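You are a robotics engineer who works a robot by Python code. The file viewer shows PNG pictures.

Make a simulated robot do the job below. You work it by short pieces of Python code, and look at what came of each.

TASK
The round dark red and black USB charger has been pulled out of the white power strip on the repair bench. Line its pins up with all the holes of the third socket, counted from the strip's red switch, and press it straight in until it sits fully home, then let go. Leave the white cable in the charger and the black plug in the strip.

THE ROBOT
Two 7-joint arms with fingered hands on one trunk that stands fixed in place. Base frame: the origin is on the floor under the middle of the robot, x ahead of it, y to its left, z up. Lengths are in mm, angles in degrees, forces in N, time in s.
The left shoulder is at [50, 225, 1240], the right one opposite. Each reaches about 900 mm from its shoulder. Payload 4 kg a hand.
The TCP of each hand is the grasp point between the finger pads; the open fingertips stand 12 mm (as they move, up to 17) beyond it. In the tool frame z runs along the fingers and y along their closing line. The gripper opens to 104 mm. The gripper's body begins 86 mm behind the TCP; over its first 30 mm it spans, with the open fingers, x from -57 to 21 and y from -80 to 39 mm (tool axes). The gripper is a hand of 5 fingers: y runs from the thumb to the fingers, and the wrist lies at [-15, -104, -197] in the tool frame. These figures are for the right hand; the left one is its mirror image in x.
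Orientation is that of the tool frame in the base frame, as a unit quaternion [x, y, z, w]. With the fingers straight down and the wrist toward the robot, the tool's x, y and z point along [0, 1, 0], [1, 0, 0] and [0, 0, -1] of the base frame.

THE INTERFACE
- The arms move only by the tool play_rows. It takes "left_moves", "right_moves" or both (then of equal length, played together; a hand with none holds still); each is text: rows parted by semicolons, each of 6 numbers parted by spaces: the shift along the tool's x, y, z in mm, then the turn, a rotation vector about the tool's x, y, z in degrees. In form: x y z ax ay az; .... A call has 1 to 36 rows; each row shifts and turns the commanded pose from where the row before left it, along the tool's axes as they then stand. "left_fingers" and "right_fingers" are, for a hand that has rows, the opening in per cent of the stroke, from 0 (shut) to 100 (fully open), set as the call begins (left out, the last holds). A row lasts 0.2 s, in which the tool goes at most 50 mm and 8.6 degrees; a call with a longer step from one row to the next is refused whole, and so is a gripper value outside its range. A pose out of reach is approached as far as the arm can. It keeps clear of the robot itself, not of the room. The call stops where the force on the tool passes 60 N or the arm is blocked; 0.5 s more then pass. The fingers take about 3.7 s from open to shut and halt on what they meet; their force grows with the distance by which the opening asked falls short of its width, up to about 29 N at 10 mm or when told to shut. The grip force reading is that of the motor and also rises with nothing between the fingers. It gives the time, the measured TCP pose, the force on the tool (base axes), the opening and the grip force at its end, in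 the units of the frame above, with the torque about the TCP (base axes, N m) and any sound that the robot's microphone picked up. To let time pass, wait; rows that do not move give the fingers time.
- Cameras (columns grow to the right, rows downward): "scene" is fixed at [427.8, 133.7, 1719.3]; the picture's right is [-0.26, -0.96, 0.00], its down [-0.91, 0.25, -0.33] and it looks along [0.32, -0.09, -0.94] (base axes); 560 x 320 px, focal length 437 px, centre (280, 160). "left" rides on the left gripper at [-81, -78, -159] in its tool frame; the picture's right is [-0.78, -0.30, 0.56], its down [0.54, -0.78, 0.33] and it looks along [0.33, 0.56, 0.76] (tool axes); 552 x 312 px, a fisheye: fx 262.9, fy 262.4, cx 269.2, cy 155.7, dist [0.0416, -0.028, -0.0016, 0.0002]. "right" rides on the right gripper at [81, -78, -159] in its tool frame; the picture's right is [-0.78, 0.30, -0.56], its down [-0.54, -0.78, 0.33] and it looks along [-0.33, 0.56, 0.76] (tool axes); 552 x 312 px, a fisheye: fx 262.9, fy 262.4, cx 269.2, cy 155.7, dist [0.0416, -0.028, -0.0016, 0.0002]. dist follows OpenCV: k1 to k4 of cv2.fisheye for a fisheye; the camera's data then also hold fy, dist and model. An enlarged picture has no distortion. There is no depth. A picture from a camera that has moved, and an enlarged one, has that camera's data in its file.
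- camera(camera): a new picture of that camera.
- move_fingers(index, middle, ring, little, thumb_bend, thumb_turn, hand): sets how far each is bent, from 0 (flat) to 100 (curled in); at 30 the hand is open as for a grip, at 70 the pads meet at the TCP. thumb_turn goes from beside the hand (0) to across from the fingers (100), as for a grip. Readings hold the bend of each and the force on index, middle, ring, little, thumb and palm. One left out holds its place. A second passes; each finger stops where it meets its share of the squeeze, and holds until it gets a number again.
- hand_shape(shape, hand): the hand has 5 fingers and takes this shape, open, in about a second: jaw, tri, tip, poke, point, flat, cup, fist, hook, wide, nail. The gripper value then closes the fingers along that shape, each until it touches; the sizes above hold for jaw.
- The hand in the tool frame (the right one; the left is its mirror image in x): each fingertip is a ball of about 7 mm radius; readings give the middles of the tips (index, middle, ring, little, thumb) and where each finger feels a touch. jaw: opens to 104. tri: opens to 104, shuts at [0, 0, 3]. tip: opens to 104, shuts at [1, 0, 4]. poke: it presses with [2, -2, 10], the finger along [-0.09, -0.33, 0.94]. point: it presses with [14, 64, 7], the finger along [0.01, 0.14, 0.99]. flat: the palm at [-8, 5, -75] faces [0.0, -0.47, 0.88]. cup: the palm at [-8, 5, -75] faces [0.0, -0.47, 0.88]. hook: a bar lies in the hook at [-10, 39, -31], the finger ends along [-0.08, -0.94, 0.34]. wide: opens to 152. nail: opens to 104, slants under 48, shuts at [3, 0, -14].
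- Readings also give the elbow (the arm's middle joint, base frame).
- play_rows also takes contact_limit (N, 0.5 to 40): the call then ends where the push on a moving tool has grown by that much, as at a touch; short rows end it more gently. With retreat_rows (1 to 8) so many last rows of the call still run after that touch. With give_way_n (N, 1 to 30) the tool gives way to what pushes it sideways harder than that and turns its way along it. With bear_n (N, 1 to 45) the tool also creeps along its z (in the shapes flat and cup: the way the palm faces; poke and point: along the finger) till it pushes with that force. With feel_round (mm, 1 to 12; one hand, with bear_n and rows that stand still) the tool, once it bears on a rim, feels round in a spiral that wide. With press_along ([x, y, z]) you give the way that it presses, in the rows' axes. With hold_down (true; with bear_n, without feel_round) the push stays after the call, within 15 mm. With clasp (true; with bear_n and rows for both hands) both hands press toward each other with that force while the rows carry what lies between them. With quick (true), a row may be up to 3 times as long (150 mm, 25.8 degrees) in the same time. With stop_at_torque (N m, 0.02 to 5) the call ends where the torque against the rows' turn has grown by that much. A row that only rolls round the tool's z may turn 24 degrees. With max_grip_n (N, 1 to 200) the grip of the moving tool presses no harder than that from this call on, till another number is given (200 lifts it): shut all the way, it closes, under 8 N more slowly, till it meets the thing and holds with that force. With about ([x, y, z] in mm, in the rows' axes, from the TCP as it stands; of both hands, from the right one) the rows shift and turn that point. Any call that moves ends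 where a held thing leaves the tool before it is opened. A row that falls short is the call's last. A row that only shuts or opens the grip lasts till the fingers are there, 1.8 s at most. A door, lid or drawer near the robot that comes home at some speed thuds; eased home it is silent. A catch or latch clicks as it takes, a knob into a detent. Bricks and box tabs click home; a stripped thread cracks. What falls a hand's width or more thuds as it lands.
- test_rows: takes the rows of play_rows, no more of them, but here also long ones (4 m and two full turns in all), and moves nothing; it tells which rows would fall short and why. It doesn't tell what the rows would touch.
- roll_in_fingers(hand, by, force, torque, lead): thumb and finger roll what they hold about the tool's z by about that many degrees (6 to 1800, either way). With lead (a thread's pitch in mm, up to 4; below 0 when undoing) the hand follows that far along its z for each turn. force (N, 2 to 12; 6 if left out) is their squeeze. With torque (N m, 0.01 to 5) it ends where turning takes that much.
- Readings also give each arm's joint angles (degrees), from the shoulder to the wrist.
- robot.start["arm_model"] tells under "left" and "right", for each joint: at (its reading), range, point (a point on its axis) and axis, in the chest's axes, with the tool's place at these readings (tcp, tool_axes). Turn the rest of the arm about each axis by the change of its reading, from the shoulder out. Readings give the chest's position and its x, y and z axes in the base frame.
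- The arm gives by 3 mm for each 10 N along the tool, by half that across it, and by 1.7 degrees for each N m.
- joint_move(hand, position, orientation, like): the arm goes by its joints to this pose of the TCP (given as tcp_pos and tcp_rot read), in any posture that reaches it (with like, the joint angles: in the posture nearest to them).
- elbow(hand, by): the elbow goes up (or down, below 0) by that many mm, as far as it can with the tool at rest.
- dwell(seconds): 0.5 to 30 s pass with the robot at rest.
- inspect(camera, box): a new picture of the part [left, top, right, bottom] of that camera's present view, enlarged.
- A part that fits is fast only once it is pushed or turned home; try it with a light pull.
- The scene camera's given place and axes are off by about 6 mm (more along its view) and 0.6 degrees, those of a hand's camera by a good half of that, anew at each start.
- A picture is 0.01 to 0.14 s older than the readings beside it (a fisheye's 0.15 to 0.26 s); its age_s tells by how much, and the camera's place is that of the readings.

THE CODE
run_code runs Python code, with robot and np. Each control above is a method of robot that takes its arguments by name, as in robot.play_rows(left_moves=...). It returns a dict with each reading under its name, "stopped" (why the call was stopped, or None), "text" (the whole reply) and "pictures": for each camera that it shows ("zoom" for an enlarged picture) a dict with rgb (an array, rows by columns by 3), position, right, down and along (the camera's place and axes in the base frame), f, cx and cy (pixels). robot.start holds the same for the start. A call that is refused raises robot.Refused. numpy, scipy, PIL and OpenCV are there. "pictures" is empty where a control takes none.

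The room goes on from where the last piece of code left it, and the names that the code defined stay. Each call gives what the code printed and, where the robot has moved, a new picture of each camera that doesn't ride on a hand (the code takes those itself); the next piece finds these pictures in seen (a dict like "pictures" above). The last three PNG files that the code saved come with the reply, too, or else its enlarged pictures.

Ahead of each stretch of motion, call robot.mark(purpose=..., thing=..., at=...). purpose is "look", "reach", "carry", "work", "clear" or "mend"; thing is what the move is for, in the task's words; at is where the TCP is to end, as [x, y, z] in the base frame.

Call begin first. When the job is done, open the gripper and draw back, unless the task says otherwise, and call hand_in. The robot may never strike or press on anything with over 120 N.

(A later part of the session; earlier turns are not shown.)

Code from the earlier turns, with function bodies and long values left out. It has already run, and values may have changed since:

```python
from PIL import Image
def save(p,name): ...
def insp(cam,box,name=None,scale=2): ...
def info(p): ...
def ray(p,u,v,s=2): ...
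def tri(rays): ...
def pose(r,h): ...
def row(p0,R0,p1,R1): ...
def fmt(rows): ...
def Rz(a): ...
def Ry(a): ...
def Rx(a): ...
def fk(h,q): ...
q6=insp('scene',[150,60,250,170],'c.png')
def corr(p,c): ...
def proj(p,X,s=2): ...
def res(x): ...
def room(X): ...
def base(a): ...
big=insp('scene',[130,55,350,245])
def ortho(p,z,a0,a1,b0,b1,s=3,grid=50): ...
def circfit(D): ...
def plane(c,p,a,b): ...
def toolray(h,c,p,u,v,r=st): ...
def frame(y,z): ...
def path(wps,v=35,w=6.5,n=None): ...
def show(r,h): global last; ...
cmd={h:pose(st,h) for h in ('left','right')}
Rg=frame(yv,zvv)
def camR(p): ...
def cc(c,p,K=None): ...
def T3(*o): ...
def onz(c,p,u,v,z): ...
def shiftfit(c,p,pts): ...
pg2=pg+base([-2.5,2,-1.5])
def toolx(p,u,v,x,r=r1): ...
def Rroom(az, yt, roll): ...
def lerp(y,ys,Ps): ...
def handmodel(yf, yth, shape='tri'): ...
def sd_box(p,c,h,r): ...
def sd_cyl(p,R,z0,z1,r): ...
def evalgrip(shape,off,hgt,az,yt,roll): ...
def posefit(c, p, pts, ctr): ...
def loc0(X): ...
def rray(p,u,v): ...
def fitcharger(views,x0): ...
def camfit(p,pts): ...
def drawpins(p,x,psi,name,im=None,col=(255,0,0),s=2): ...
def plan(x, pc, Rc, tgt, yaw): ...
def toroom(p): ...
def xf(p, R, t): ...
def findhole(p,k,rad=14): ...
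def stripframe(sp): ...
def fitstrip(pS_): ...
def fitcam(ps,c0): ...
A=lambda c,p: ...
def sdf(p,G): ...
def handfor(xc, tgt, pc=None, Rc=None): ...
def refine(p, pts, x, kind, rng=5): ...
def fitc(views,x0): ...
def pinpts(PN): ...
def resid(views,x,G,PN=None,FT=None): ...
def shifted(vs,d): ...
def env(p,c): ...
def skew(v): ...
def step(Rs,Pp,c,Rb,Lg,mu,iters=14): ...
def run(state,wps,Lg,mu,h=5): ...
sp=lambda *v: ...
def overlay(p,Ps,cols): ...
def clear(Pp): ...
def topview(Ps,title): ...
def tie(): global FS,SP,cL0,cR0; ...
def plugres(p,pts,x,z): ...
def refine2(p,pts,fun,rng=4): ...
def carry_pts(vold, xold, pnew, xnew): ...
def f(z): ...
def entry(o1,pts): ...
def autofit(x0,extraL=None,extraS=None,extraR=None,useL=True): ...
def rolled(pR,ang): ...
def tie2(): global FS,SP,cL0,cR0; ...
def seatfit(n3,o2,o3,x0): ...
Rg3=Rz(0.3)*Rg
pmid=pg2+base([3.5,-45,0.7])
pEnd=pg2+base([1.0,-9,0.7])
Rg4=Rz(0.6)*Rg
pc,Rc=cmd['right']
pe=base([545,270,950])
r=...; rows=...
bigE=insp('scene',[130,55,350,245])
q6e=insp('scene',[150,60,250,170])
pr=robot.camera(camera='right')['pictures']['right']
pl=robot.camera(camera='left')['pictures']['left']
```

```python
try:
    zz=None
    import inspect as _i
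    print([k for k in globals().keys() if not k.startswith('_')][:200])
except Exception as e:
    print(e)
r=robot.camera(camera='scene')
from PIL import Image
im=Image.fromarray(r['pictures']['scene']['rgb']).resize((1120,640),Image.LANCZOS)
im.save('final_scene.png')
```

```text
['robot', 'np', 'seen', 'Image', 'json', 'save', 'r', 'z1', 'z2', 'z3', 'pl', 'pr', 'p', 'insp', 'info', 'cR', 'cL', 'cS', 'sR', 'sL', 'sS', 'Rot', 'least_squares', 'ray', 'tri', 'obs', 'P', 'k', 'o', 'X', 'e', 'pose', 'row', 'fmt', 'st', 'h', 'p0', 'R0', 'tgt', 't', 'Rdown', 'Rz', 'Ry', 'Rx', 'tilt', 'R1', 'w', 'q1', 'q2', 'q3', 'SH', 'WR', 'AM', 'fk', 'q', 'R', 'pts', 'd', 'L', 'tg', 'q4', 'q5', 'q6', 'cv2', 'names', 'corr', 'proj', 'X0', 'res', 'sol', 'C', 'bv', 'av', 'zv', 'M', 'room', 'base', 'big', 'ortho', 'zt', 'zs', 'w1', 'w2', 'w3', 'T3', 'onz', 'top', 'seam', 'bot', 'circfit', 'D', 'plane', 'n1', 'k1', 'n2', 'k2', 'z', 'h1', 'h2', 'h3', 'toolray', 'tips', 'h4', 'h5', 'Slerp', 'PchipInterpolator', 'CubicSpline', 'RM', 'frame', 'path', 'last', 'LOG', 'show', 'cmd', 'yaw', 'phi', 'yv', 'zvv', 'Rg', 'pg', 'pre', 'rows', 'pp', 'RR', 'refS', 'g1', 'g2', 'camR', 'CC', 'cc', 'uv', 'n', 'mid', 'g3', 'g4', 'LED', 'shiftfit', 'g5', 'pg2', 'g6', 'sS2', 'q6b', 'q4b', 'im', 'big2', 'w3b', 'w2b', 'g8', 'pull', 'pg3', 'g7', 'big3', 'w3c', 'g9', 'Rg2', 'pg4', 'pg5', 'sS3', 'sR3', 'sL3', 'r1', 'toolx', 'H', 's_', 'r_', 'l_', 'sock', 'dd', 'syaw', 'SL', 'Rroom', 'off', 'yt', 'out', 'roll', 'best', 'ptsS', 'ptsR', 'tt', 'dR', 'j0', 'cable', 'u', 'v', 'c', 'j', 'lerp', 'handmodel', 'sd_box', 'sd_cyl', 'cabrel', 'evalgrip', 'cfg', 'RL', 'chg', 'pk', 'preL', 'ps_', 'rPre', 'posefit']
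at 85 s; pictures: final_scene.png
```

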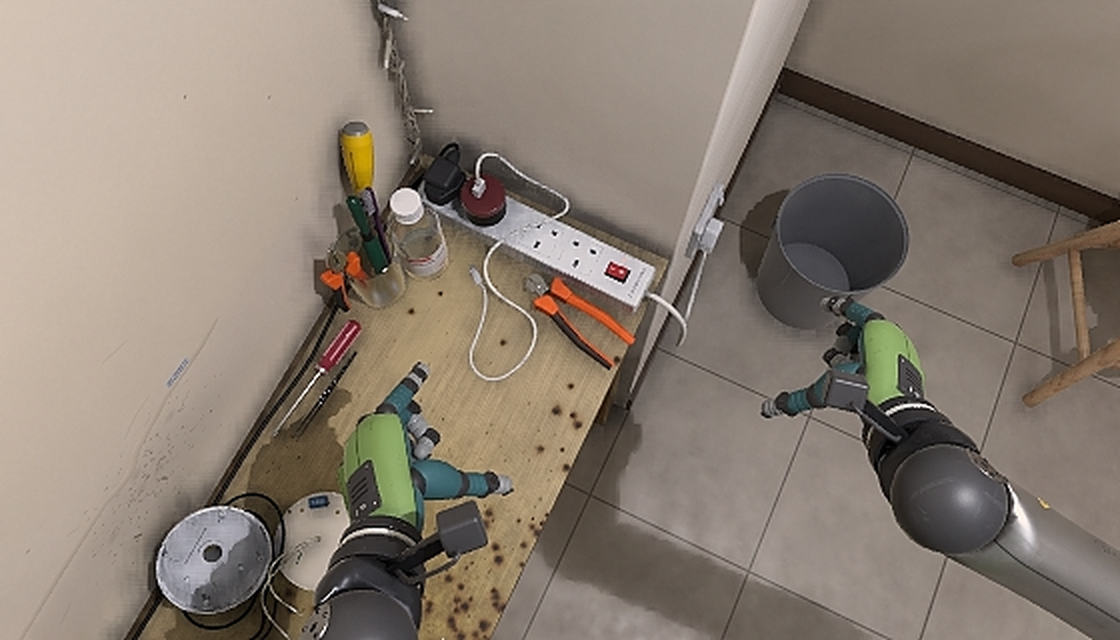

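```python
rz=robot.inspect(camera='scene',box=[195,60,345,190])
Image.fromarray(rz['pictures']['zoom']['rgb']).save('final_zoom.png')
s0=robot.start['pictures']['scene']['rgb']
Image.fromarray(s0[60:190,195:345]).resize((900,780),Image.LANCZOS).save('start_zoom.png')
try:
    for zz in [760,780,800]:
        b=[np.array(onz('S',big,u/2,v/2,zz)) for u,v in [(625,294),(802,348),(780,396)]]
        a=[np.array(onz('S',bigE,u/2,v/2,zz)) for u,v in [(657,295),(819,391),(781,433)]]
        db=(b[1]+b[2])/2-b[0]; da=(a[1]+a[2])/2-a[0]
        print(zz,[round(float(np.linalg.norm(x-y)),1) for x,y in zip(a,b)], round(float(np.degrees(np.arctan2(da[1],da[0])-np.arctan2(db[1],db[0]))),1), round(float(np.linalg.norm(db)),1))
except Exception as e:
    print('err',e)
try:
    Image.fromarray(big['rgb']).resize((big['rgb'].shape[1]*2,big['rgb'].shape[0]*2),Image.LANCZOS).save('start_big.png')
except Exception as e:
    print('err',e)
```

```text
760 [11.5, 18.3, 14.4] -13.7 68.9
780 [11.3, 17.9, 14.1] -13.7 67.5
800 [11.1, 17.5, 13.8] -13.7 66.1
at 87 s; pictures: final_zoom.png, start_zoom.png, start_big.png
```

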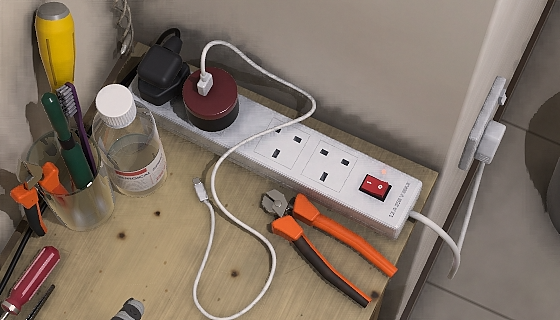

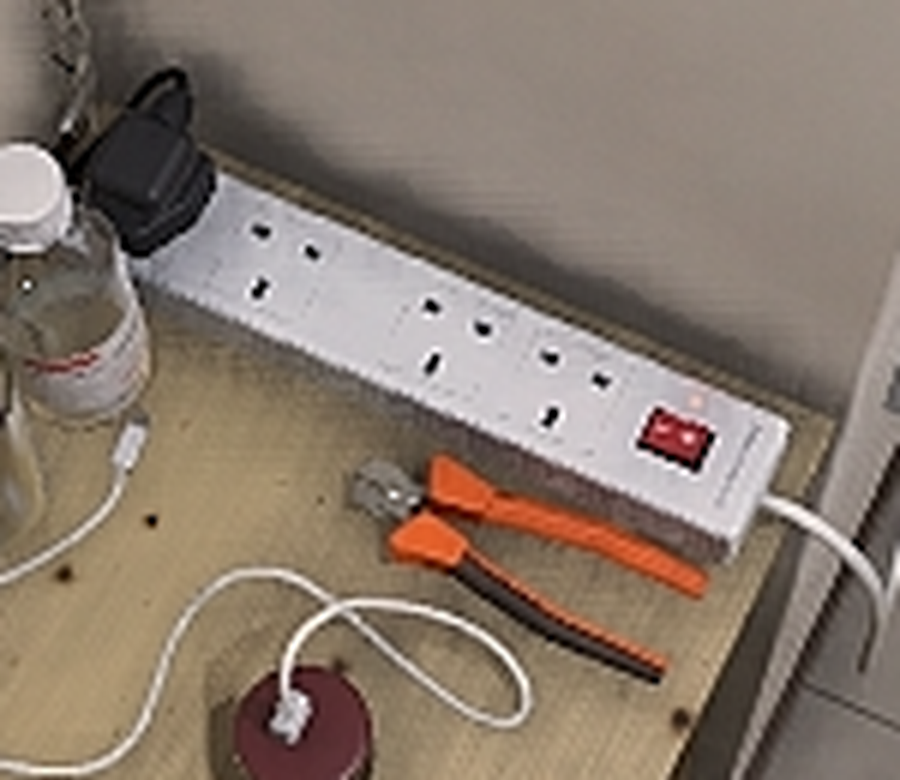

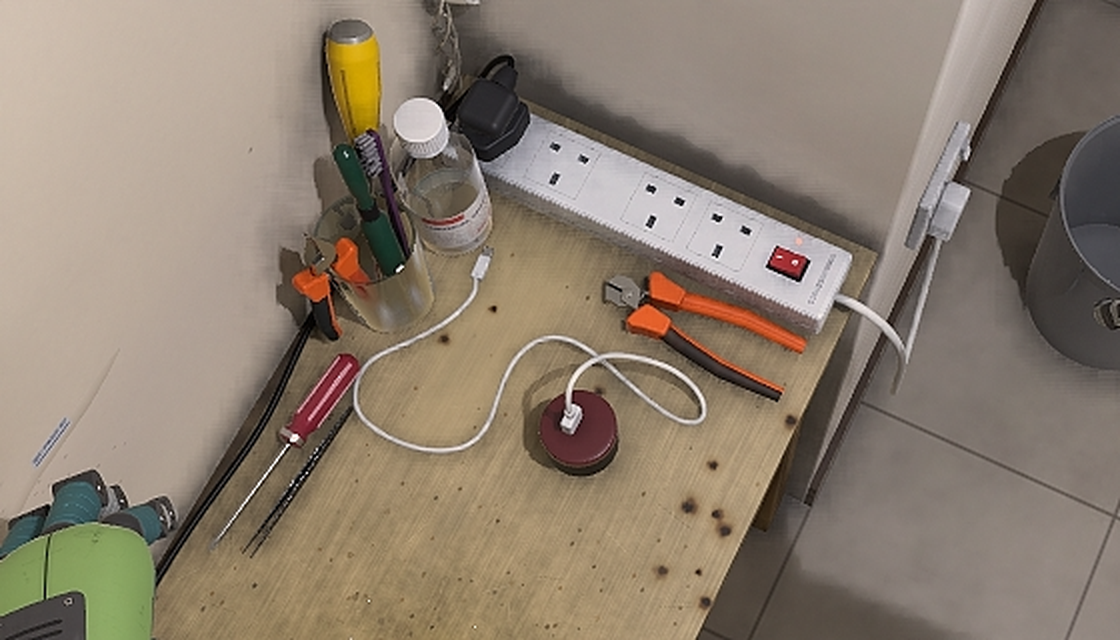

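```python
for zz in [760,780,800]:
    b=[np.array(onz('S',big,u,v,zz)) for u,v in [(625,294),(802,348),(780,396)]]
    a=[np.array(onz('S',bigE,u,v,zz)) for u,v in [(657,295),(819,391),(781,433)]]
    db=(b[1]+b[2])/2-b[0]; da=(a[1]+a[2])/2-a[0]
    print(zz,[round(float(np.linalg.norm(x-y)),1) for x,y in zip(a,b)], round(float(np.degrees(np.arctan2(da[1],da[0])-np.arctan2(db[1],db[0]))),1), round(float(np.linalg.norm(db)),1))
```

```text
760 [22.3, 32.8, 26.1] -14.5 127.9
780 [21.9, 32.2, 25.6] -14.5 125.3
800 [21.4, 31.5, 25.1] -14.5 122.6
at 87 s; pictures: none, as the robot has not moved
```

Request:
hand_in()

```text
Handed in.
```

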